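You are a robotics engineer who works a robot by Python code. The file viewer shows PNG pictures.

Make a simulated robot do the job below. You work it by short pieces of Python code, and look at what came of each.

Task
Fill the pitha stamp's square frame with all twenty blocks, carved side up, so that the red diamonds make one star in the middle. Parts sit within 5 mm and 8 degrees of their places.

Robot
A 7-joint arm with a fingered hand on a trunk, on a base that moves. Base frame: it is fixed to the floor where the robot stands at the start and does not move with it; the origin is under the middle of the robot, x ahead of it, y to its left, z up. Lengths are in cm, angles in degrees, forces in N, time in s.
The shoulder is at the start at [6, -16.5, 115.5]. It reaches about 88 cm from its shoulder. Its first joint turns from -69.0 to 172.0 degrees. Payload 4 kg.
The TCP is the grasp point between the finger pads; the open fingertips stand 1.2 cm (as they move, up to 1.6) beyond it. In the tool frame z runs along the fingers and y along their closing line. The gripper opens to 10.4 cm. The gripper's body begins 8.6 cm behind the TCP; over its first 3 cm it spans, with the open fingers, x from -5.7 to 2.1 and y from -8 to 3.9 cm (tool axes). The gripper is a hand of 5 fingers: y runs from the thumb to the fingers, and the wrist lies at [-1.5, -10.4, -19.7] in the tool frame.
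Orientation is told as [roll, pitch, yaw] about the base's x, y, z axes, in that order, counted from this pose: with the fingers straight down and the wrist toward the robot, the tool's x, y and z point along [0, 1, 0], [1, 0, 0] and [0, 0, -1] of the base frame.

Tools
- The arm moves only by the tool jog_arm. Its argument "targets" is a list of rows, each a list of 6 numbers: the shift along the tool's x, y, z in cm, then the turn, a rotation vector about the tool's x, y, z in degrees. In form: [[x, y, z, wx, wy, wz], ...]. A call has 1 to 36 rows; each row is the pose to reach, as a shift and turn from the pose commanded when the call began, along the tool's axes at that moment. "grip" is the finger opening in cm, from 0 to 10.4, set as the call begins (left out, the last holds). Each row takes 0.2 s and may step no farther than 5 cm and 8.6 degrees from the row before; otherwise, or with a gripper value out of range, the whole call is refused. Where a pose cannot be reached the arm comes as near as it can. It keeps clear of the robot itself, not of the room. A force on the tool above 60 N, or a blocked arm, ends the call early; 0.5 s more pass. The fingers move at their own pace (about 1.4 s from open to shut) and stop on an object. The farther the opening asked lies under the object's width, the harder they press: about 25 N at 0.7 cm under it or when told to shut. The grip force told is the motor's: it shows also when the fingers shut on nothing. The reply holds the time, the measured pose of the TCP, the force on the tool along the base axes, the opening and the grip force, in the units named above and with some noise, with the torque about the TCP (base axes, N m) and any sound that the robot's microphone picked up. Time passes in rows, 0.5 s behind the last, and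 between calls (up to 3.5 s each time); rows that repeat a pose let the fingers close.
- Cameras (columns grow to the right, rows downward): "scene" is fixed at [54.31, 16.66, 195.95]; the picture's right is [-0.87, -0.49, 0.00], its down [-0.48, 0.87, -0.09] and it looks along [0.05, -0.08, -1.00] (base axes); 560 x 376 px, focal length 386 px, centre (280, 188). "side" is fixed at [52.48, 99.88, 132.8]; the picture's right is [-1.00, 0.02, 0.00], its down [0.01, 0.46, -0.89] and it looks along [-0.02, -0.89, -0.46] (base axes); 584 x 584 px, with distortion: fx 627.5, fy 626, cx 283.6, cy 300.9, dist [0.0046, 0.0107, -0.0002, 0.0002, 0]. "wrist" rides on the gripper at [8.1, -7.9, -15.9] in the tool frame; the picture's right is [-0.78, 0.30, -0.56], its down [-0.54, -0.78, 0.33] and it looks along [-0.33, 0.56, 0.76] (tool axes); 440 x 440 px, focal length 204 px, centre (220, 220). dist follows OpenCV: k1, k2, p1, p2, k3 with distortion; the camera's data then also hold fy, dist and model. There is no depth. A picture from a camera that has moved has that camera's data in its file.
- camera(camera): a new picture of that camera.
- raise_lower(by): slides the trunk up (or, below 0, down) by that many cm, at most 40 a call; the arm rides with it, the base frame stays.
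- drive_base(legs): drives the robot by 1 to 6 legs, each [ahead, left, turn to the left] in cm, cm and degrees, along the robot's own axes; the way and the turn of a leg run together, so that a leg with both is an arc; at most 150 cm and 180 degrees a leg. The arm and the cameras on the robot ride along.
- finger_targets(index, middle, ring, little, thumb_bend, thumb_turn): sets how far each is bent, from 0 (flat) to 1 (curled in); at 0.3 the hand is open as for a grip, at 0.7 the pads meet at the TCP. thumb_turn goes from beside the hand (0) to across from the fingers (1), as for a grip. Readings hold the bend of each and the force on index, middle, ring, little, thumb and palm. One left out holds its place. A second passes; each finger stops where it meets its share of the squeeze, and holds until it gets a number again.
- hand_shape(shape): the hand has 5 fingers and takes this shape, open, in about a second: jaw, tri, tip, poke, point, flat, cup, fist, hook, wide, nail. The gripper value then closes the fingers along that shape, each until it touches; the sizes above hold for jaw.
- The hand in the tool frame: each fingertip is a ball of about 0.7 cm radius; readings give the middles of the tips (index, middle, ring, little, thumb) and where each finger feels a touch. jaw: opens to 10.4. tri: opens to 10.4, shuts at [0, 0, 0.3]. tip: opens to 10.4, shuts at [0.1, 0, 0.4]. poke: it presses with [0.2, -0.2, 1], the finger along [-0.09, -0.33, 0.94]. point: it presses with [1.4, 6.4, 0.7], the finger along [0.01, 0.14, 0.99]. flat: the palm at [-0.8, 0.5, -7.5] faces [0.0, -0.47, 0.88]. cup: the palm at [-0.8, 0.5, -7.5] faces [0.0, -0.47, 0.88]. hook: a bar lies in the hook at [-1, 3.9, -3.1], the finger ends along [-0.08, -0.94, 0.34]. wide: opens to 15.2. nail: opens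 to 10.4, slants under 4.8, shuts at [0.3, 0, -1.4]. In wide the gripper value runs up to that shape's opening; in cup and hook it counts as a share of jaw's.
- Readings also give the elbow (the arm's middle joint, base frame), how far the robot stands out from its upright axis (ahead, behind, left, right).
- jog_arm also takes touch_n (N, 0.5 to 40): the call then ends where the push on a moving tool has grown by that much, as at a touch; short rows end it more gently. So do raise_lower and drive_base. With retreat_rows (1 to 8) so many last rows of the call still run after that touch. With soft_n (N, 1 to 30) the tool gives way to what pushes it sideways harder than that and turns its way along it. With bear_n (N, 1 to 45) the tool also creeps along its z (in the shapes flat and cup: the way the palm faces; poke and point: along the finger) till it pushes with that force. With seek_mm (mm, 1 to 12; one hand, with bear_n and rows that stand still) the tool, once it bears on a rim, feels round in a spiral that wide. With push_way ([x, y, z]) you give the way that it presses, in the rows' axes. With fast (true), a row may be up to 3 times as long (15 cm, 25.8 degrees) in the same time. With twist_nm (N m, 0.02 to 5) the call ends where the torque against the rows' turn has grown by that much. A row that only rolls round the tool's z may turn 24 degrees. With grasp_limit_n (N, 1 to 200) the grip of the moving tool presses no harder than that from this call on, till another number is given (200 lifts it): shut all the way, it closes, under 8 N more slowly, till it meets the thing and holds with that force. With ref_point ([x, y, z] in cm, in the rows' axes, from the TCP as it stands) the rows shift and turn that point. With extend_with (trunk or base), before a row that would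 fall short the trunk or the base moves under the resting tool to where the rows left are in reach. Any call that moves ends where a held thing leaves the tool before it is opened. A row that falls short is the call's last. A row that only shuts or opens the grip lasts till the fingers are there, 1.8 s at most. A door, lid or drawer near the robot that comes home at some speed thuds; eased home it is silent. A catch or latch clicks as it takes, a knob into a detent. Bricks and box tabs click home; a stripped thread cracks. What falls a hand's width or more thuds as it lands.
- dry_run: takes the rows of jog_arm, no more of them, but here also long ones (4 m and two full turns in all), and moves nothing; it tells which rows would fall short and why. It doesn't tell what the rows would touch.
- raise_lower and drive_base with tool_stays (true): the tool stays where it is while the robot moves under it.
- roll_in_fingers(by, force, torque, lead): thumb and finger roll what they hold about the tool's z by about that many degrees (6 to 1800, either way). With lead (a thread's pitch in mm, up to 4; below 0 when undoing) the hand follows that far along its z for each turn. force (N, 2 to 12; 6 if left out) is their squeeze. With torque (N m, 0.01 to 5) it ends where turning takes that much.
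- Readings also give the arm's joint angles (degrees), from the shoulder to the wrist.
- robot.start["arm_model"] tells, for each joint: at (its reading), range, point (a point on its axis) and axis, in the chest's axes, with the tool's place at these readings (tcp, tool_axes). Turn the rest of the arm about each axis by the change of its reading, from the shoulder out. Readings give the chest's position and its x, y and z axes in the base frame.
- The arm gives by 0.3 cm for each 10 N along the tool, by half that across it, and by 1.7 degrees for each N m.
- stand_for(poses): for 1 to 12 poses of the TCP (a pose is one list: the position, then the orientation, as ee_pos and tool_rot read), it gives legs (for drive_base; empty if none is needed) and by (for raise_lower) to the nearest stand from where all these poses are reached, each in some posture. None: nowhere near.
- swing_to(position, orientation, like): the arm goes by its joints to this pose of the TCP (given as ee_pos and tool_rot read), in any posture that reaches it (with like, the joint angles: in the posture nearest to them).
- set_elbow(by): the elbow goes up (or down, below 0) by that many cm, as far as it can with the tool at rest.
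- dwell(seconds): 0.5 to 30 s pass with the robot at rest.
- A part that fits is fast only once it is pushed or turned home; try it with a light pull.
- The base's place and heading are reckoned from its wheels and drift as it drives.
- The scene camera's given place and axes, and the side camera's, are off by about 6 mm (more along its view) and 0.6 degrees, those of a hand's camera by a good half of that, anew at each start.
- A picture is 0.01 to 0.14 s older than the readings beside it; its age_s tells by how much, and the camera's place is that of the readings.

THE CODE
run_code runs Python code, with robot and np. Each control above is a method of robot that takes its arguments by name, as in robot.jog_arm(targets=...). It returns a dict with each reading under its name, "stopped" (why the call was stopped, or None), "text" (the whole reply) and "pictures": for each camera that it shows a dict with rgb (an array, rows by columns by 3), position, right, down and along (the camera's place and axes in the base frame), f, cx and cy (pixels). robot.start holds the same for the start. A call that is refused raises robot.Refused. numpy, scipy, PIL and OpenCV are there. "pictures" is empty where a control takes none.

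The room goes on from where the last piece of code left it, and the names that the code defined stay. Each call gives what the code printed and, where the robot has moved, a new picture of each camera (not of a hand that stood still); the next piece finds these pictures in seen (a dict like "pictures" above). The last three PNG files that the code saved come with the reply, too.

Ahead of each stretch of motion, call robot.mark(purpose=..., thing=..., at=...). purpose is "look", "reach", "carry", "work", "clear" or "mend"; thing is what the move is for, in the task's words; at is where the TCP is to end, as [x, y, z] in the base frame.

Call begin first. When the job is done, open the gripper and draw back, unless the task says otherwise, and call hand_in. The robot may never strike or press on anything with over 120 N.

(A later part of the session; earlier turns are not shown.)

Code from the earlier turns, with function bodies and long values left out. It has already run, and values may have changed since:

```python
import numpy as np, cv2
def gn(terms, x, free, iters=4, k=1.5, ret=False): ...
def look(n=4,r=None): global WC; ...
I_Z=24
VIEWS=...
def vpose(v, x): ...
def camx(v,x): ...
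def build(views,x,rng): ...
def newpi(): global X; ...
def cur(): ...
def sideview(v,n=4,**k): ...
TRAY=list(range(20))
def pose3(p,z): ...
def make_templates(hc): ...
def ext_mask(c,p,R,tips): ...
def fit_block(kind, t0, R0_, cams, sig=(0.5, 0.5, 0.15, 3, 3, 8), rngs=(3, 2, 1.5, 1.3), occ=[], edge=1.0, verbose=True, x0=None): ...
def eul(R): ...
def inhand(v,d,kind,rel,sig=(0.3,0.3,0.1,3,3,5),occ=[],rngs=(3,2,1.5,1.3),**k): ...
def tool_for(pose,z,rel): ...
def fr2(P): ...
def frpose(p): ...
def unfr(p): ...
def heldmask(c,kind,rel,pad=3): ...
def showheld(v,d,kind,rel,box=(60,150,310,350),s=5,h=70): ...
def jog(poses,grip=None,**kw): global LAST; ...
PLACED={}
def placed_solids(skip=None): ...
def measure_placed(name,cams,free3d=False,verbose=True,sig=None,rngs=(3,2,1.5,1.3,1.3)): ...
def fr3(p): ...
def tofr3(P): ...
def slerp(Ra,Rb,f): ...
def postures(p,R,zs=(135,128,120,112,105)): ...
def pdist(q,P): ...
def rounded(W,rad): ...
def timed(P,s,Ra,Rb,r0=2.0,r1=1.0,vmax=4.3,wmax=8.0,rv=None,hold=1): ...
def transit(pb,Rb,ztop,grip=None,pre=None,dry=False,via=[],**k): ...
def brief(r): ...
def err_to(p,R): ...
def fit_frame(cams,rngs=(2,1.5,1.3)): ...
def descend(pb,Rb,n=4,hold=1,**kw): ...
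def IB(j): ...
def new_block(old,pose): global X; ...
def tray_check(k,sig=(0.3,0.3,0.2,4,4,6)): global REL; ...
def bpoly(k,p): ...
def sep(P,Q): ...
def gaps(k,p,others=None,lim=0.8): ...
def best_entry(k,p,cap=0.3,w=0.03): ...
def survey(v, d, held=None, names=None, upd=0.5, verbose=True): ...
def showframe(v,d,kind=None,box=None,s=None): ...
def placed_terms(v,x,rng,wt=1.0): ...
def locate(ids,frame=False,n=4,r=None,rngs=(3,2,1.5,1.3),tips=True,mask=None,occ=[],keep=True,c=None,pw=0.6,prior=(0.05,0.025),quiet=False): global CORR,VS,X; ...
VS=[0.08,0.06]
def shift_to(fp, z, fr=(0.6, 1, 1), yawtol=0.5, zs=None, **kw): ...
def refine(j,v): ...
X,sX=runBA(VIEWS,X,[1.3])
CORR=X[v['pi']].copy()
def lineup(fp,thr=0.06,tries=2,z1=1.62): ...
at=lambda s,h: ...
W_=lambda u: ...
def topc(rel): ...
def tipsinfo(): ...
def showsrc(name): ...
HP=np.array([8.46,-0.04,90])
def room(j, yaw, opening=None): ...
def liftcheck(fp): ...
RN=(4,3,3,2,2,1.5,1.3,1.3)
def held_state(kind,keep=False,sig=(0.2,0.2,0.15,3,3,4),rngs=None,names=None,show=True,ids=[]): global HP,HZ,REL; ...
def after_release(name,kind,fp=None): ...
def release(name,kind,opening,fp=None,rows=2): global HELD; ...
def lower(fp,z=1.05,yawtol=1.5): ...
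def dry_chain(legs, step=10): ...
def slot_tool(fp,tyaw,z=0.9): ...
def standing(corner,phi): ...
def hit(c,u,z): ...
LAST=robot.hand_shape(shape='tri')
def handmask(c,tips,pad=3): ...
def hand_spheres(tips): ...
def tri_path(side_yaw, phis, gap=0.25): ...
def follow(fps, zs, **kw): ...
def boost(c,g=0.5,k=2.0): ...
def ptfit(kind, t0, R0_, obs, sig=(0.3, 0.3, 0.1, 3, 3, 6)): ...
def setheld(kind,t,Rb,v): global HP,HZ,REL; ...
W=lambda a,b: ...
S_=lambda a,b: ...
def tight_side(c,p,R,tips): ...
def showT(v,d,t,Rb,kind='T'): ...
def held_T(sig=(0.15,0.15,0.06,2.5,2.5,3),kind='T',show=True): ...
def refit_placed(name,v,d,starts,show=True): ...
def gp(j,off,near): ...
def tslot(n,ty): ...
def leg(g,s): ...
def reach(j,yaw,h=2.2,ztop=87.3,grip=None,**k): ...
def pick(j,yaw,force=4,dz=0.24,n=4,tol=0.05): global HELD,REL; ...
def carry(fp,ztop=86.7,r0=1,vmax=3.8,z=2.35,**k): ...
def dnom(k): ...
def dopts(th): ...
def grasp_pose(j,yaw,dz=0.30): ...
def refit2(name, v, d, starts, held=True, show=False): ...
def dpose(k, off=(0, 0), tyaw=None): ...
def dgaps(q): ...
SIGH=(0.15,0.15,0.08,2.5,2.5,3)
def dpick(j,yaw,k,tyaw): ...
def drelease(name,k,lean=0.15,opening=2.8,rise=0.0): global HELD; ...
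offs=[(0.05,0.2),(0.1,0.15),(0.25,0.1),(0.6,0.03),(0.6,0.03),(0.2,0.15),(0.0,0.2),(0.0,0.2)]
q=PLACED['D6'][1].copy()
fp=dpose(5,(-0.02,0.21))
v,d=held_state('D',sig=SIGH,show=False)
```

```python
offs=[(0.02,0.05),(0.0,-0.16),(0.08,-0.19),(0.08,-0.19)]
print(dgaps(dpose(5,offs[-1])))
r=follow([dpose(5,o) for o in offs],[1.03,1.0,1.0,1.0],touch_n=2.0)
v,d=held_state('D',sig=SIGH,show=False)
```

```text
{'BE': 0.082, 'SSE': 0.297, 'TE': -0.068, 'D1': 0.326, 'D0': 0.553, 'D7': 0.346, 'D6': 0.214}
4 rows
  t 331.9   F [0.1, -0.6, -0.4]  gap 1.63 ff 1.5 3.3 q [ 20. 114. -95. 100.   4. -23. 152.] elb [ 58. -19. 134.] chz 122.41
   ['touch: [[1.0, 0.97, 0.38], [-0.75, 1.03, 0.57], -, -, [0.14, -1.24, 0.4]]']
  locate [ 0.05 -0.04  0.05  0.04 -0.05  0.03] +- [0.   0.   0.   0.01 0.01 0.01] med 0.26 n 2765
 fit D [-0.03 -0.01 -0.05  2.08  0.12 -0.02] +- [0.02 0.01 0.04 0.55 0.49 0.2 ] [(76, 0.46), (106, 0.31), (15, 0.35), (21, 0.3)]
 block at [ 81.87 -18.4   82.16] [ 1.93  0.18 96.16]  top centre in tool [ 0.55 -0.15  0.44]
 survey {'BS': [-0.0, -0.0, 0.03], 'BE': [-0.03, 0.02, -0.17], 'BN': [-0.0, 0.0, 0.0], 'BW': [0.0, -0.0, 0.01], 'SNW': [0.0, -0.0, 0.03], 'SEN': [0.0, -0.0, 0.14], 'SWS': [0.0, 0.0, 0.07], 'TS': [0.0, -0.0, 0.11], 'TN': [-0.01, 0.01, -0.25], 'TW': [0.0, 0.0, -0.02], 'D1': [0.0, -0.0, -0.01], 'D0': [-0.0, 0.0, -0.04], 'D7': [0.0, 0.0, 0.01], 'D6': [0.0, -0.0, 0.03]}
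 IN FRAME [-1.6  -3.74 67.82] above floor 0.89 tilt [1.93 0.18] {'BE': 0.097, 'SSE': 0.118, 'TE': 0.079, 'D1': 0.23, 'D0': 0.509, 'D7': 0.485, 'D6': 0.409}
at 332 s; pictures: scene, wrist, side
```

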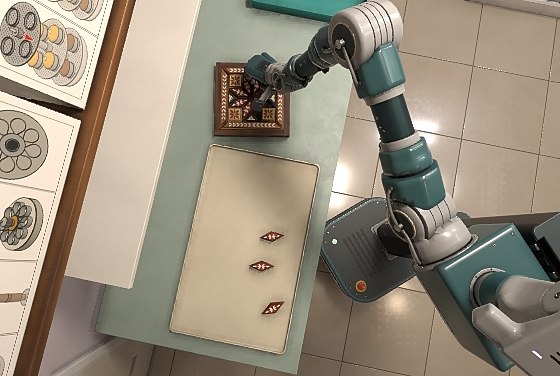

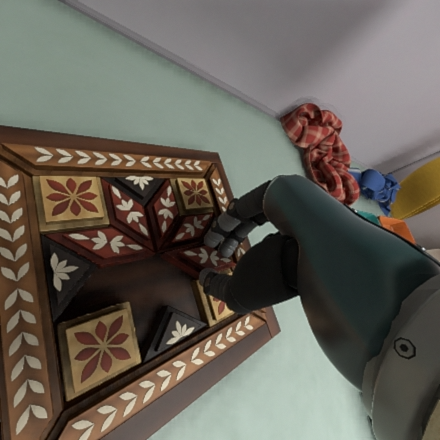

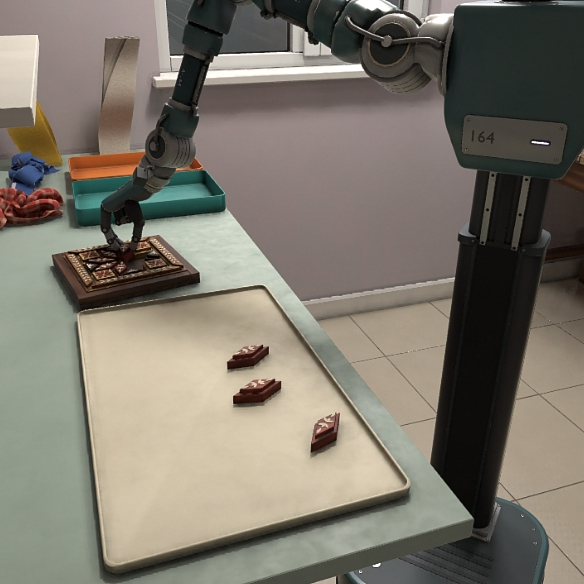

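```python
r=shift_to(dpose(5,(0.1,-0.15)),1.0,fr=(1,1),yawtol=1.0,touch_n=2.0)
v,d=held_state('D',sig=SIGH,show=False)
v,d=drelease('D5',5,lean=0.1,rise=0.0); print('D4',dgaps(dnom(4)))
```

```text
2 rows
  t 332.6   F [-0.4, -0.3, -1.0]  gap 1.63 ff 1.5 3.2 q [ 19. 114. -94. 100.   5. -22. 151.] elb [ 58. -19. 134.] chz 122.41
   ['touch: [[0.86, 1.01, 0.38], [-0.64, 0.83, 0.61], -, -, [0.19, -1.28, 0.36]]']
  locate [ 0.07 -0.07 -0.12  0.06 -0.04  0.02] +- [0.   0.   0.   0.01 0.01 0.01] med 0.26 n 2774
 fit D [ 0.02  0.    0.02 -0.94 -0.27 -0.06] +- [0.02 0.01 0.03 0.52 0.48 0.2 ] [(76, 0.48), (104, 0.34), (17, 0.58), (19, 0.22)]
 block at [ 82.14 -18.19  82.31] [ 1.   -0.04 96.1 ]  top centre in tool [ 0.56 -0.15  0.41]
 survey {'BS': [0.0, -0.0, 0.01], 'BN': [-0.0, 0.0, 0.01], 'BW': [0.0, -0.0, -0.0], 'SNW': [-0.0, -0.0, 0.04], 'SEN': [-0.0, -0.0, 0.0], 'SWS': [0.0, -0.0, 0.01], 'TS': [-0.0, -0.0, -0.06], 'TN': [0.0, 0.0, 0.06], 'TW': [0.0, -0.0, -0.05], 'D1': [-0.0, -0.0, -0.02], 'D0': [-0.0, 0.0, 0.02], 'D7': [-0.0, 0.0, 0.15], 'D6': [0.01, -0.01, 0.02]}
 IN FRAME [-1.27 -3.68 67.76] above floor 1.04 tilt [ 1.   -0.04] {'BE': 0.154, 'SSE': 0.444, 'TE': -0.11, 'D1': 0.337, 'D0': 0.454, 'D7': 0.188, 'D6': 0.084}
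2 rows
  t 333.5   F [0.1, 0.8, -0.9]  gap 2.45 ff 0.1 0.0 q [ 20. 114. -94.  99.   5. -22. 151.] elb [ 58. -19. 134.] chz 122.41
  locate [-0.01 -0.2  -0.04 -0.03  0.02  0.05] +- [0.   0.   0.   0.01 0.01 0.01] med 0.26 n 2738
 fit D [-0.   -0.   -0.    0.53  0.55 -0.14] +- [0.02 0.01 0.03 0.42 0.39 0.16] [(103, 0.26), (128, 0.27), (21, 0.22), (32, 0.3)]
 PLACED D5 [-1.44 -3.71 66.31] free fit: z -0.00 tilt [0.53 0.55] {'BE': 0.165, 'SSE': 0.19, 'TE': 0.018, 'D1': 0.328, 'D0': 0.517, 'D7': 0.292, 'D6': 0.197}
 survey {'BS': [0.0, 0.0, 0.01], 'BN': [0.0, -0.0, -0.01], 'BW': [-0.0, -0.0, 0.01], 'SNW': [0.0, -0.0, -0.01], 'SEN': [0.0, -0.0, -0.02], 'SWS': [-0.0, -0.0, 0.01], 'TS': [0.0, 0.0, -0.0], 'TN': [0.01, -0.0, 0.13], 'TW': [0.0, -0.0, -0.01], 'D1': [-0.0, -0.0, 0.0], 'D0': [-0.0, -0.0, -0.05], 'D7': [-0.0, -0.0, -0.02], 'D6': [0.0, -0.0, 0.16]}
  D5 [-1.44 -3.71 66.28] score 53 n 133 moved [-0.    0.   -0.03]
 off nominal [ 0.04 -0.12 -1.22] release shift [-0.17 -0.03 -1.49] along tool y -0.11
D4 {'BS': 0.249, 'SSE': -0.043, 'TS': 0.069, 'D1': 0.202, 'D0': 0.288, 'D7': 0.333, 'D6': 0.444, 'D5': 0.212}
at 333 s; pictures: scene, wrist, side, b.png, c.png
```

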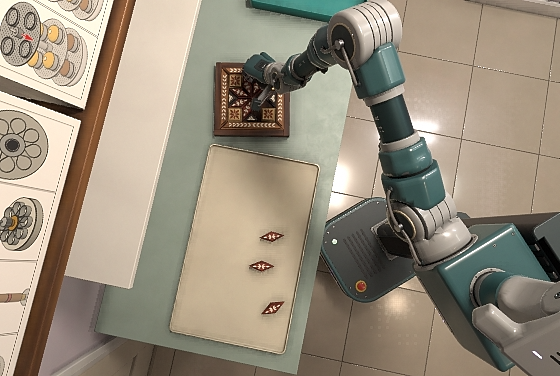

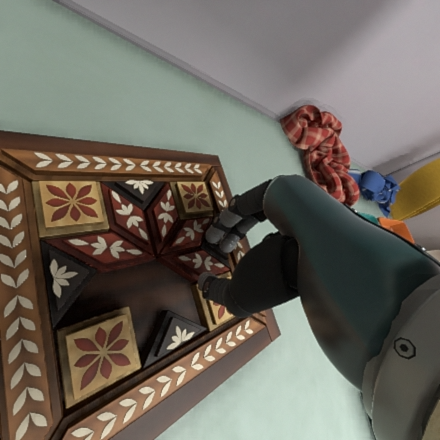

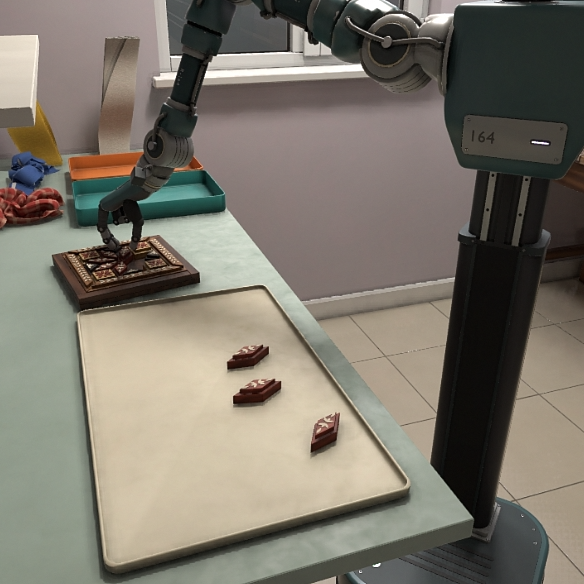

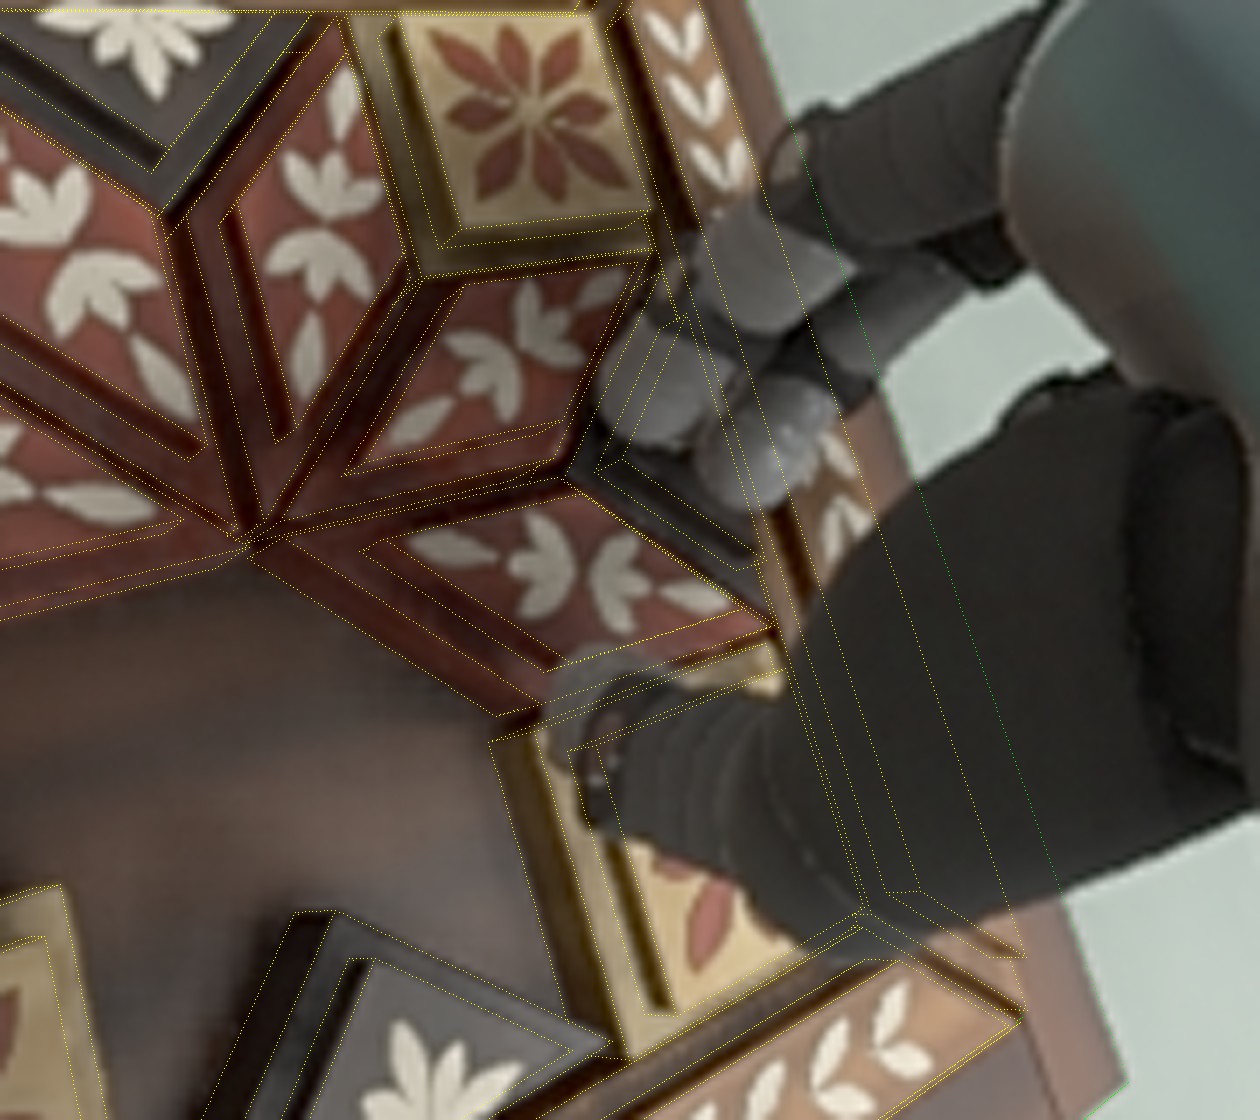

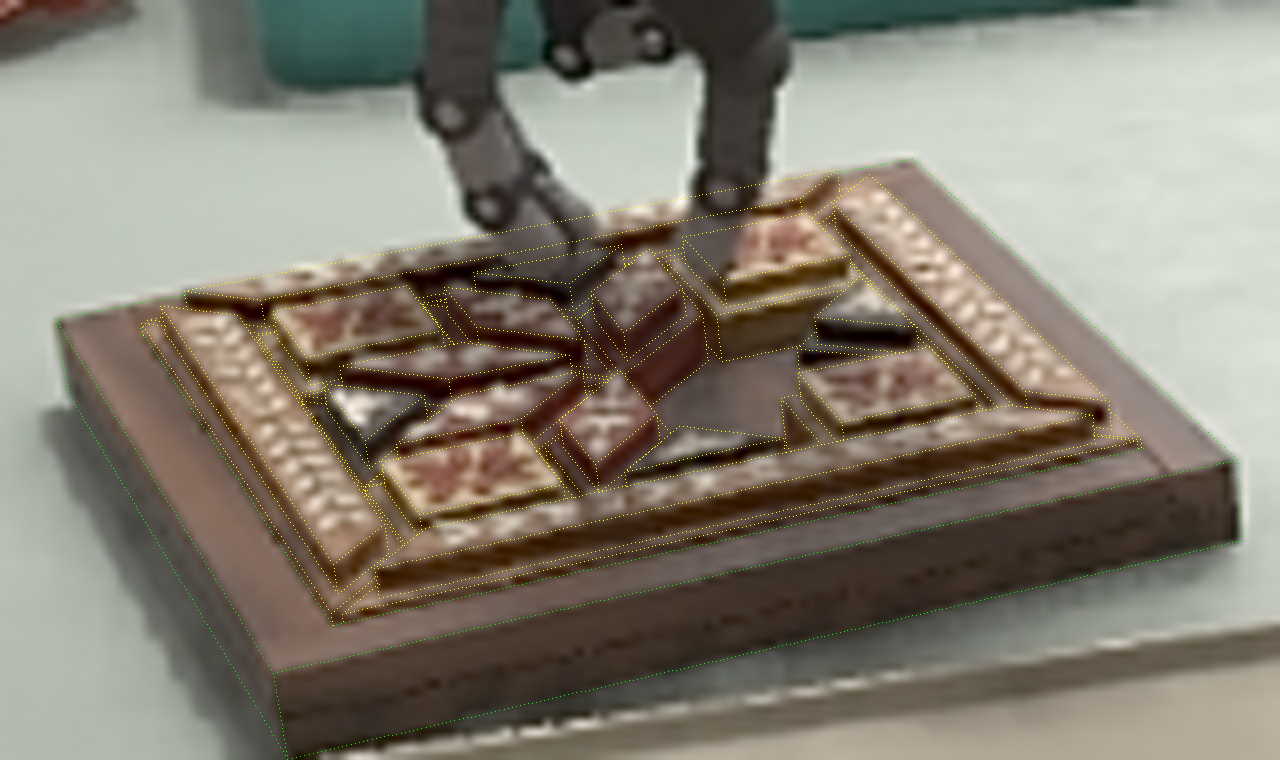

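```python
PLACED['TE'][1]=np.array([0.1,-6.08,0.0])
pg,Rg=grasp_pose(7,124); s=slot_tool(dnom(4),90,1.0)
print(dry_chain([(cur()[0]+[0,0,3],cur()[1]),(pg+[0,0,4],Rg),(pg,Rg),(pg+[0,0,4],Rg),(s[0]+[0,0,3],s[1]),s]))
v=reach(7,124); refine(7,v)
print(LAST['finger_gap'])
```

```text
(18, 'every row is in reach')
22 rows
  t 339.6   F [0.4, 0.5, 0.3]  gap 2.93 ff 0.0 0.0 q [ 25.  50. -42. 114.  66. -60. -21.] elb [ 60.  -3. 102.] chz 122.28
  locate [-0.06 -0.09  0.42  0.01  0.   -0.02] +- [0.   0.   0.01 0.02 0.02 0.02] med 0.88 n 198
  error in tool axes [ 0.06 -0.2  -0.03] [0.28 0.13 0.24]
  refine 7 [-0.02 -0.16  0.15]
2.93
at 340 s; pictures: scene, wrist, side
```

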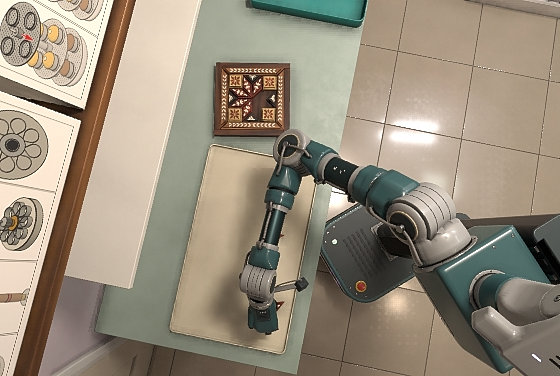

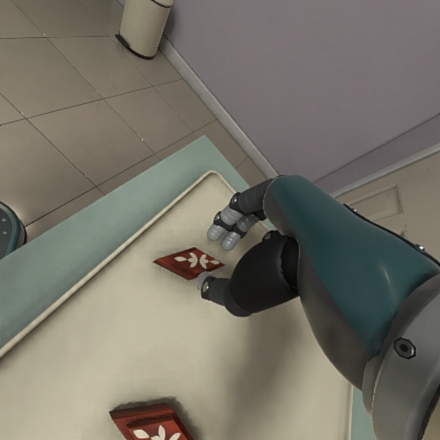

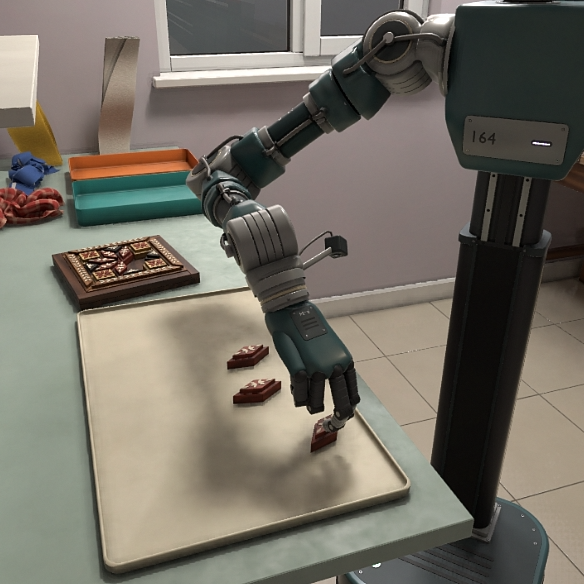

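```python
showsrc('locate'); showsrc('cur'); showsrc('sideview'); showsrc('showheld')
pv,Rv=vpose(v,X); d=sideview(v,4); t,Rb=pose3(X[IB(7)],X[I_Z])
print(pv,LAST['ee_pos'],X[IB(7)])
showheld(v,d,'D',(Rv.T@(t-pv),Rv.T@Rb),box=(90,215,270,440),s=5,h=50)
```

```text
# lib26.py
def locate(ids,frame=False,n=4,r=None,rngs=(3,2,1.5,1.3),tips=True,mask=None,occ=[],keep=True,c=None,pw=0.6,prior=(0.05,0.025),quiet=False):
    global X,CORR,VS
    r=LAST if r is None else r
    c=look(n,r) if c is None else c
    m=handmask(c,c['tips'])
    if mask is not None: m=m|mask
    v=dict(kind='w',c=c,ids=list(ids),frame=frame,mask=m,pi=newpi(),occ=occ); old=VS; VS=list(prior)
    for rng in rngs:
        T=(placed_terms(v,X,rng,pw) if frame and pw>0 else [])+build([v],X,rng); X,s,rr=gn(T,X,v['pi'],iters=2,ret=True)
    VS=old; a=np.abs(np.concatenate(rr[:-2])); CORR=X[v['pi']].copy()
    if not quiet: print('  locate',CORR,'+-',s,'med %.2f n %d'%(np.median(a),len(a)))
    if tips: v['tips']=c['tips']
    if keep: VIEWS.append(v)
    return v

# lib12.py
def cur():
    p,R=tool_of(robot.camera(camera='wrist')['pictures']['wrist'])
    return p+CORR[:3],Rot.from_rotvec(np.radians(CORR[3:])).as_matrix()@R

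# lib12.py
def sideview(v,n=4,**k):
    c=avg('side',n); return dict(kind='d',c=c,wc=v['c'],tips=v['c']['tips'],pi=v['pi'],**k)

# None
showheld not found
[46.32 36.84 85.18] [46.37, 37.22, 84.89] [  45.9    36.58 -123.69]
at 340 s; pictures: b.png, c.png
```

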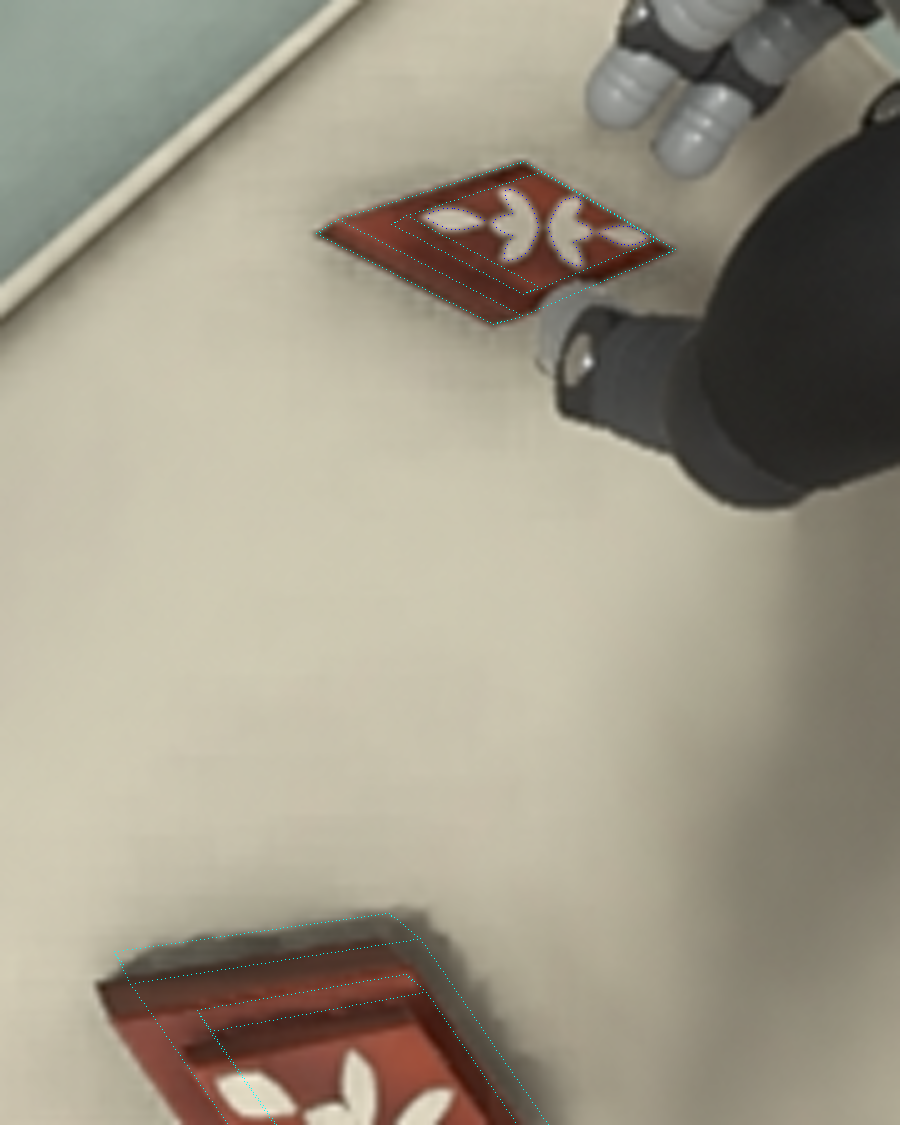

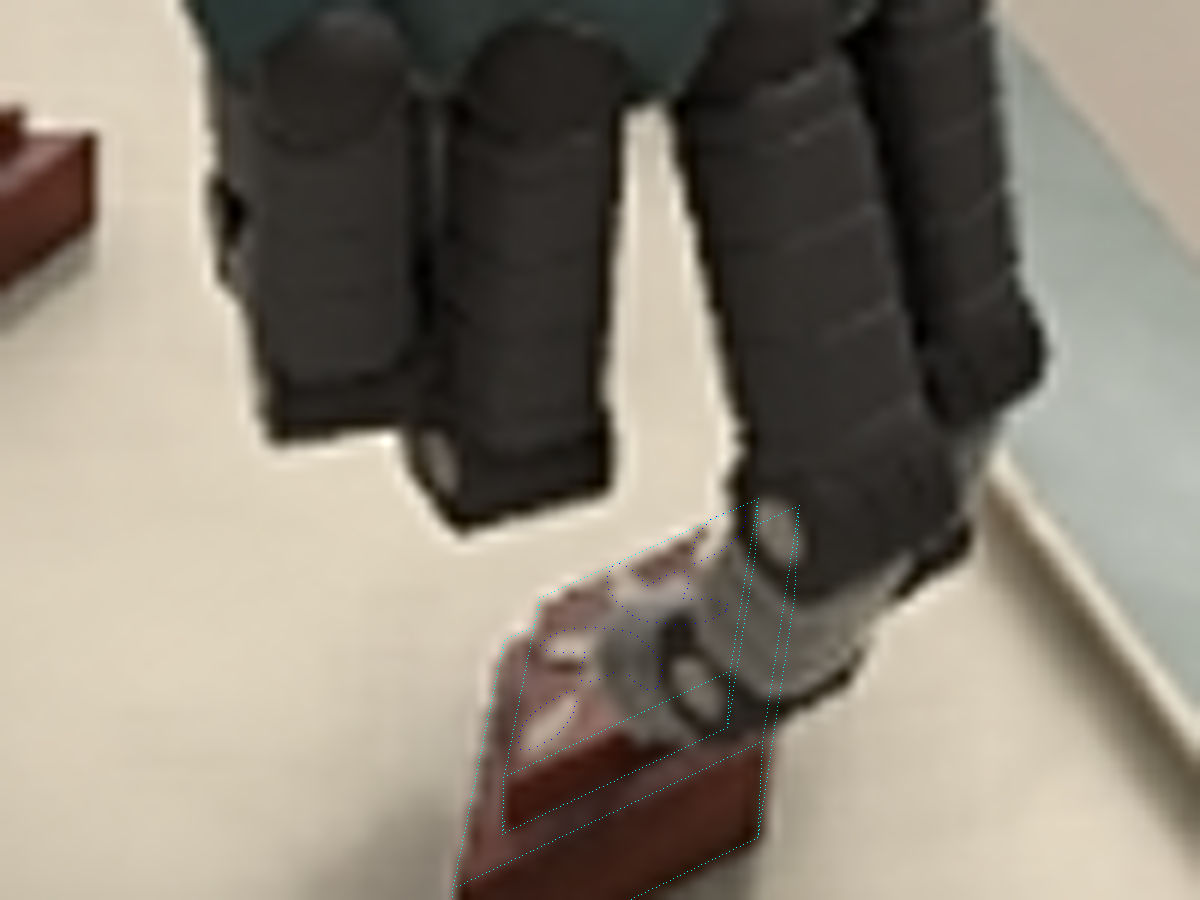

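```python
X[IB(7)]=[45.92,36.71,-123.81]; VIEWS.pop()
print(RN)
cs=camx(d,X); pv,Rv=vpose(v,X); ms=tight_side(cs,pv,Rv,v['c']['tips'])
for j in TRAY:
    t,Rb=fit_block('D',*pose3(X[IB(j)],X[I_Z]),[(cs,ms,1)],sig=(0.3,0.3,0.002,0.02,0.02,3),rngs=(3,2,1.5,1.3),verbose=False); print(j,np.r_[t[:2],eul(Rb)[2]]-X[IB(j)])
v7=locate([7],rngs=(5,4,3,2,1.5,1.3),keep=False)
v=locate([7,5],rngs=(2,1.5,1.3),keep=False)
pv,Rv=vpose(v7,X); t,Rb=pose3(X[IB(7)],X[I_Z]); d=sideview(v7,2)
showheld(v7,d,'D',(Rv.T@(t-pv),Rv.T@Rb),box=(90,215,270,440),s=5,h=50)
```

```text
(4, 3, 3, 2, 2, 1.5, 1.3, 1.3)
3 [-0.02 -0.03 -0.1 ]
5 [0.01 0.   0.47]
7 [-0.02 -0.03  0.31]
  locate [-0.02  0.25  0.1   0.    0.   -0.01] +- [0.01 0.02 0.03 0.02 0.02 0.02] med 0.47 n 112
  locate [-0.06 -0.05  0.25  0.01  0.   -0.03] +- [0.   0.01 0.01 0.02 0.02 0.02] med 0.74 n 174
at 340 s; pictures: b.png, c.png
```

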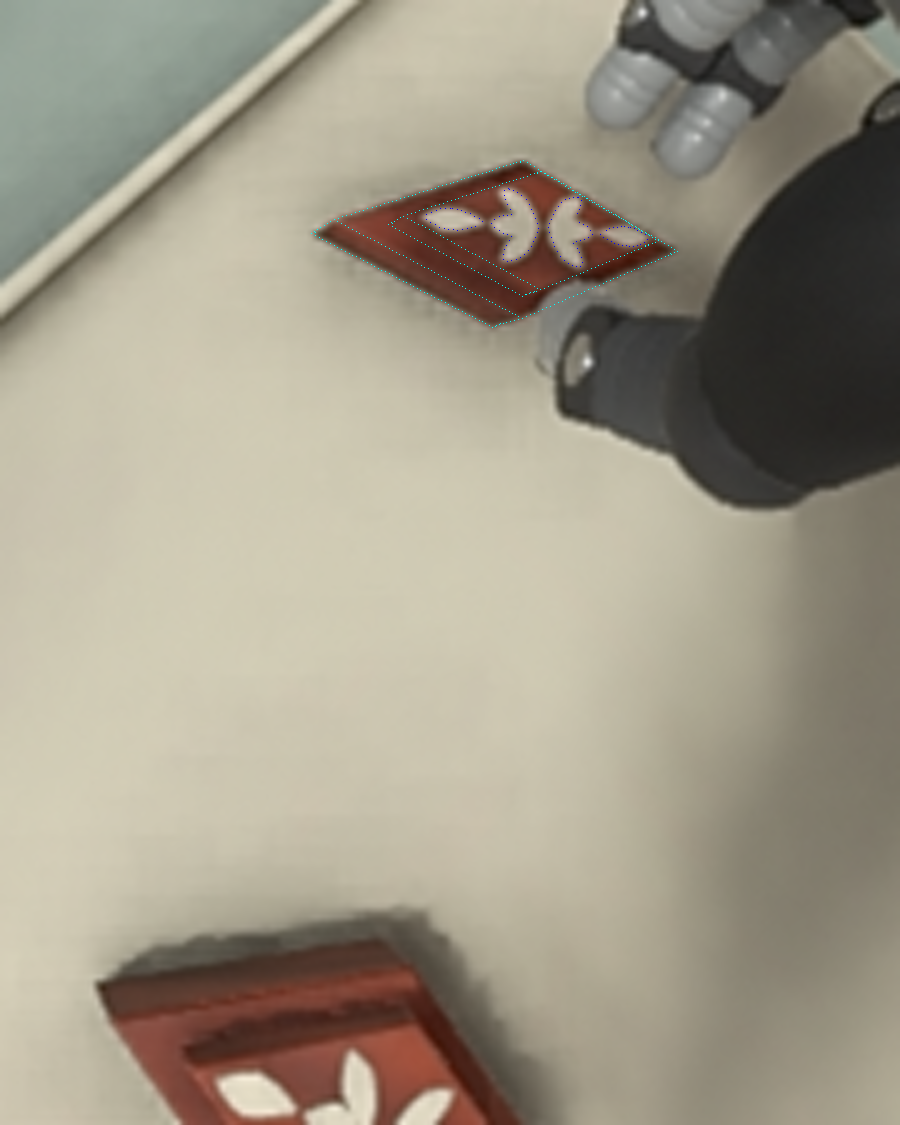

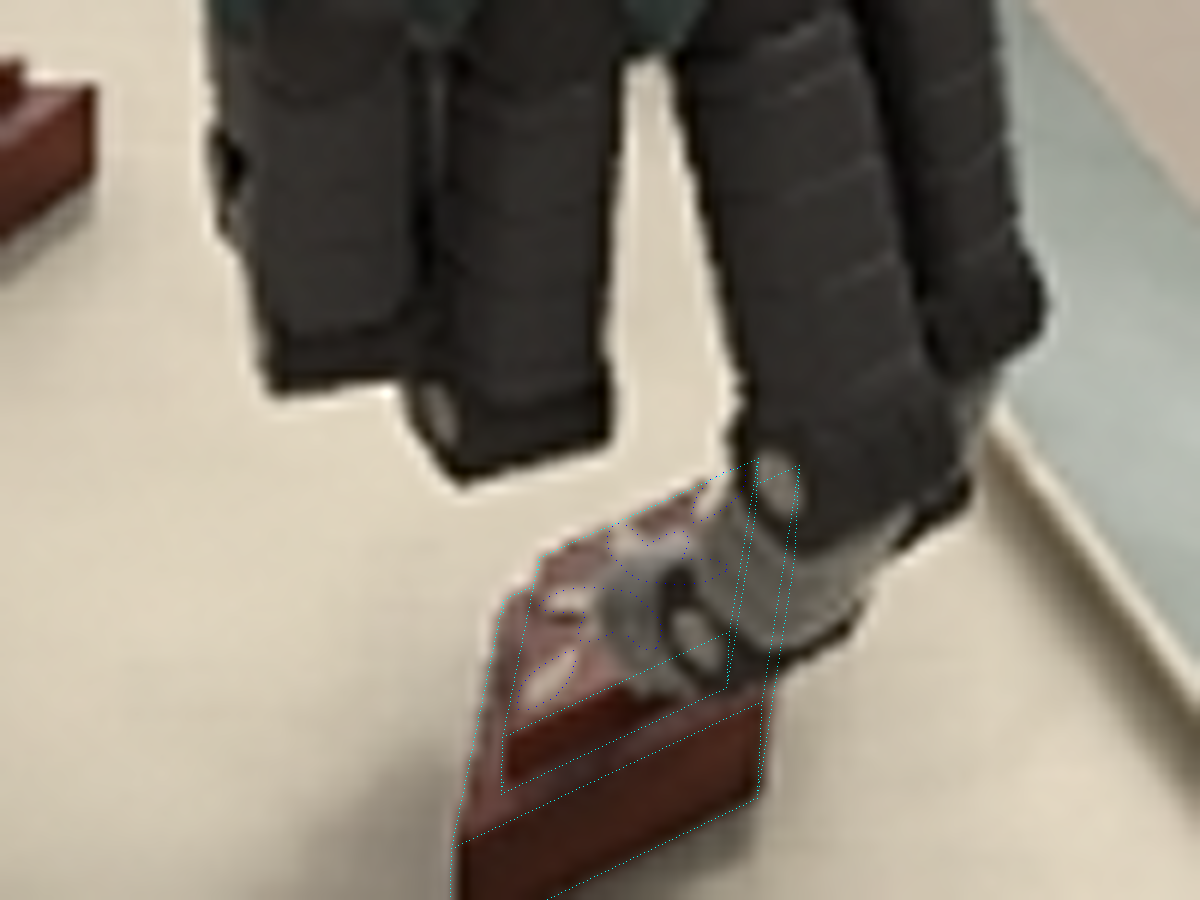

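```python
src='''
FIRST=[]
def locate(ids,frame=False,n=4,r=None,rngs=(3,2,1.5,1.3),tips=True,mask=None,occ=[],keep=True,c=None,pw=0.6,prior=(0.05,0.025),quiet=False):
    global X,CORR,VS
    r=LAST if r is None else r
    c=look(n,r) if c is None else c
    m=handmask(c,c['tips'])
    if mask is not None: m=m|mask
    v=dict(kind='w',c=c,ids=list(ids),frame=frame,mask=m,pi=newpi(),occ=occ); old=VS; VS=list(prior)
    fi=[j for j in FIRST if j in ids]
    if fi:
        for rng in (5,4,3,2,1.5):
            X,s,rr=gn(build([dict(v,ids=fi,frame=False)],X,rng),X,v['pi'],iters=2,ret=True)
        rngs=(2.5,2,2,1.5,1.3,1.3)
    elif FIRST and len(ids): X[v['pi']]=CORR; rngs=(2.5,2,2,1.5,1.3,1.3)
    for rng in rngs:
        T=(placed_terms(v,X,rng,pw) if frame and pw>0 else [])+build([v],X,rng); X,s,rr=gn(T,X,v['pi'],iters=2,ret=True)
    VS=old; a=np.abs(np.concatenate(rr[:-2])); CORR=X[v['pi']].copy()
    if not quiet: print('  locate',CORR,'+-',s,'med %.2f n %d'%(np.median(a),len(a)))
    if tips: v['tips']=c['tips']
    if keep: VIEWS.append(v)
    return v
'''
open('lib53.py','w').write(src); exec(src)
FIRST[:]=[7]
v=locate(TRAY,keep=False); refine(7,v)
pv,Rv=vpose(v,X); t,Rb=pose3(X[IB(7)],X[I_Z]); d=sideview(v,2)
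showheld(v,d,'D',(Rv.T@(t-pv),Rv.T@Rb),box=(90,215,270,440),s=5,h=50)
print(pv-grasp_pose(7,124,0.28)[0])
```

```text
locate [-0.02  0.25  0.03  0.01  0.   -0.05] +- [0.   0.   0.01 0.02 0.02 0.02] med 0.74 n 228
  refine 7 [-0.02 -0.03  0.18]
[0.1  0.16 1.86]
at 340 s; pictures: b.png, c.png
```

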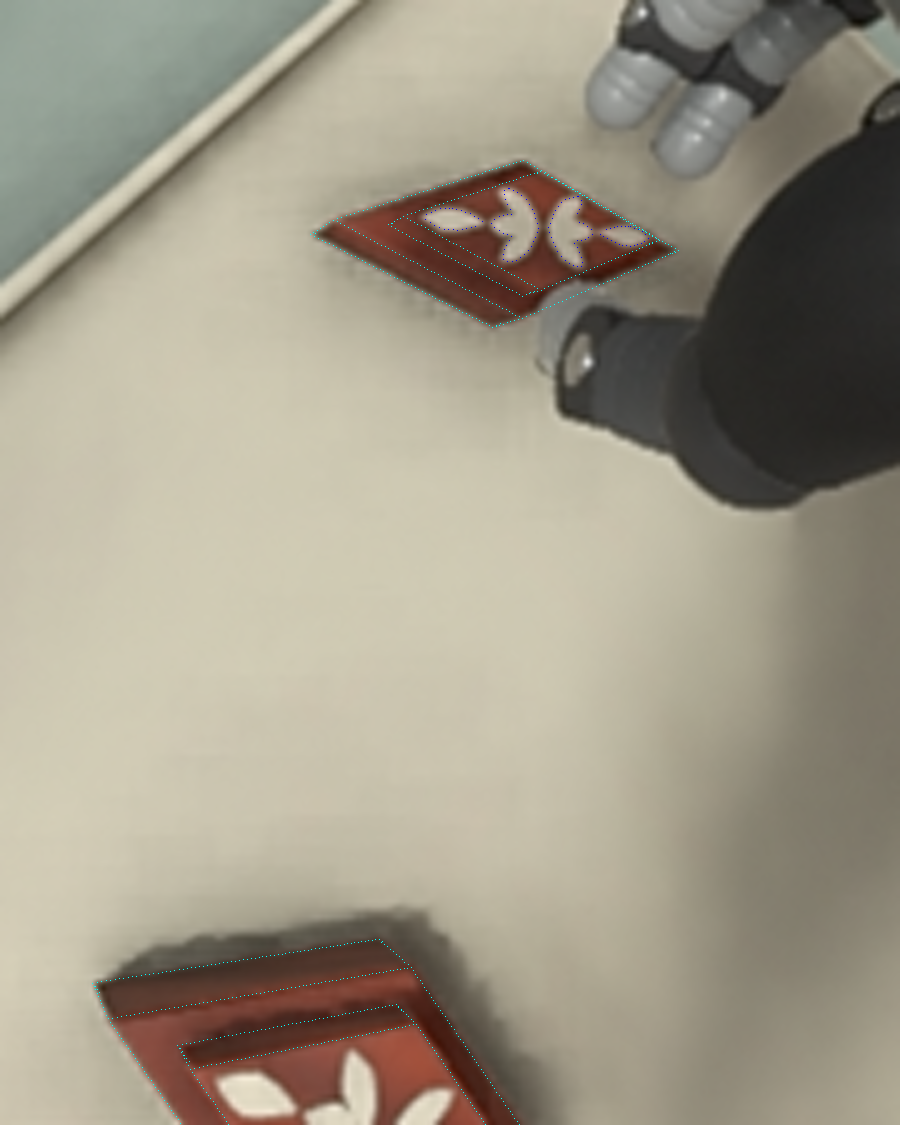

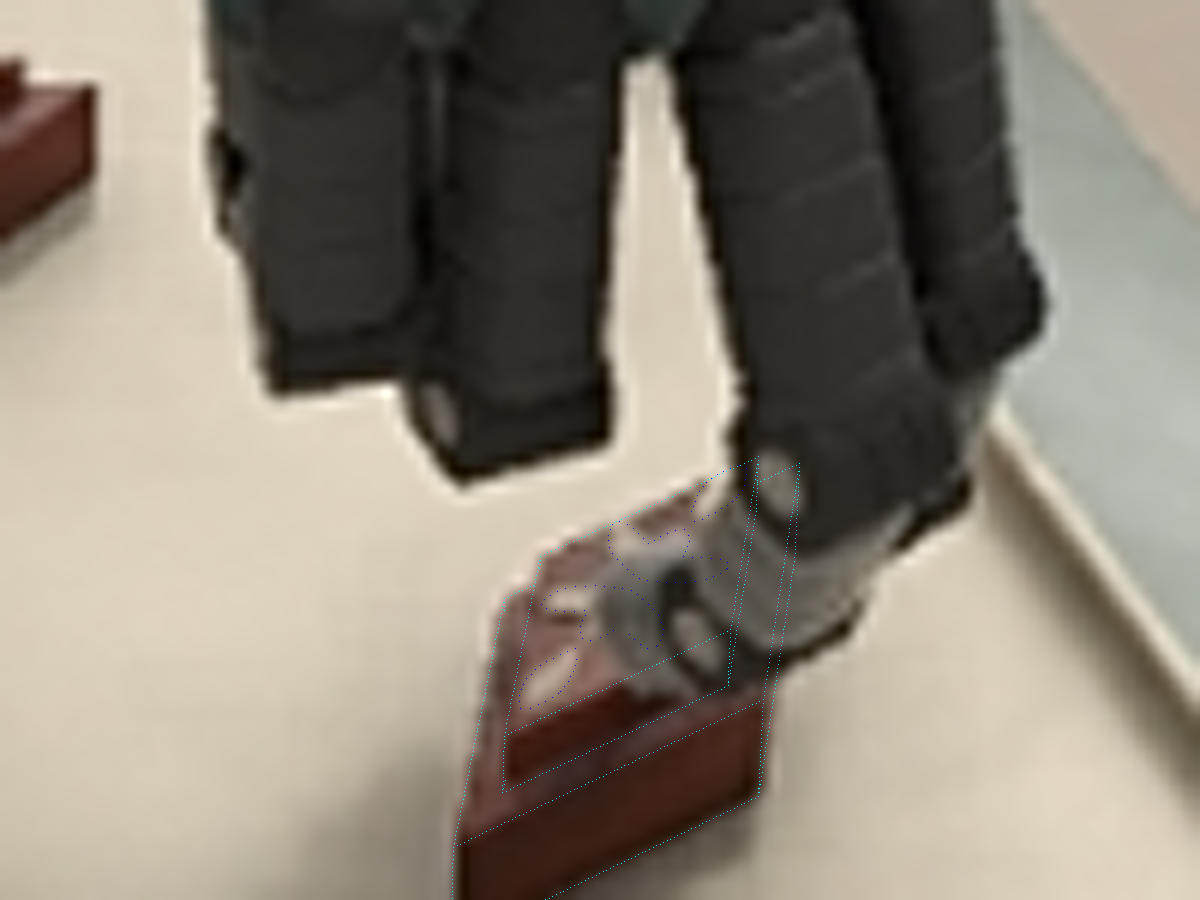

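```python
LAST['finger_gap']=2.8
ok=dpick(7,124,4,118); print(ok)
```

```text
5 rows
  t 340.7   F [0.1, 0.4, 0.0]  gap 3.37 ff 0.0 0.1 q [ 24.  49. -43. 113.  65. -58. -23.] elb [ 59.  -3. 102.] chz 122.28
  locate [-0.06  0.08 -0.02 -0.   -0.   -0.02] +- [0.   0.   0.01 0.02 0.02 0.02] med 0.72 n 203
  error in tool axes [-0.03 -0.01 -0.09] [ 0.27 -0.27 -0.15]
  open tips [[0.86, 2.29, 0.42], [-0.87, 2.44, 0.39], [0.0, -2.53, 0.29]]
7 rows
  t 342.9   F [0.7, 1.3, 0.6] [0.17, -0.07, 0.69] gap 2.07 ff 1.0 3.3 q [ 24.  49. -43. 113.  65. -58. -23.] elb [ 60.  -3. 101.] chz 122.28
   ['touch: [[0.86, 1.17, 0.42], [-0.74, 1.33, 0.86], -, -, [-0.02, -1.2, 0.45]]']
  locate [ 0.05  0.07 -0.13 -0.01 -0.01  0.01] +- [0.01 0.   0.02 0.02 0.02 0.02] med 0.63 n 95
  error in tool axes [-0.03 -0.09  0.14] [ 0.25 -0.41 -0.11]
 fit D [-0.01  0.07 -0.07 -0.62 -0.08 -0.05] +- [0.01 0.   0.01 0.23 0.31 0.12] [(81, 0.41), (120, 0.26), (22, 0.49)]
 block at [45.95 36.66 80.56] [  -0.62   -0.08 -123.72]  top centre in tool [ 0.46 -0.07  0.21]
[1.0, 2.3, 0.0, 0.0, 3.3, 0.0] 3.2 [[0.94, 1.7, 0.25], [-0.77, 1.71, 0.41], [-0.08, -1.7, 0.26]]
3 rows
  t 344.0   F [-0.7, -1.1, 0.0]  gap 2.07 ff 1.0 3.0 q [ 24.  50. -42. 114.  66. -60. -22.] elb [ 60.  -3. 102.] chz 122.28
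   ['touch: [[0.95, 1.14, 0.38], [-0.63, 1.3, 0.86], -, -, [0.01, -1.2, 0.44]]']
  locate [ 0.01  0.03 -0.18 -0.01 -0.01 -0.  ] +- [0.01 0.   0.02 0.02 0.02 0.02] med 0.44 n 117
 fit D [-0.01 -0.    0.   -0.26 -0.6   0.27] +- [0.01 0.01 0.01 0.24 0.33 0.12] [(75, 0.46), (99, 0.29), (23, 0.26), (7, 0.54)]
 block at [45.92 36.59 82.03] [  -0.81   -0.72 -123.43]  top centre in tool [ 0.46 -0.06  0.21]
 lift: slid -0.00 turned [-0.02  0.66 -0.26] OK
True
at 344 s; pictures: scene, wrist, side, b.png, c.png
```

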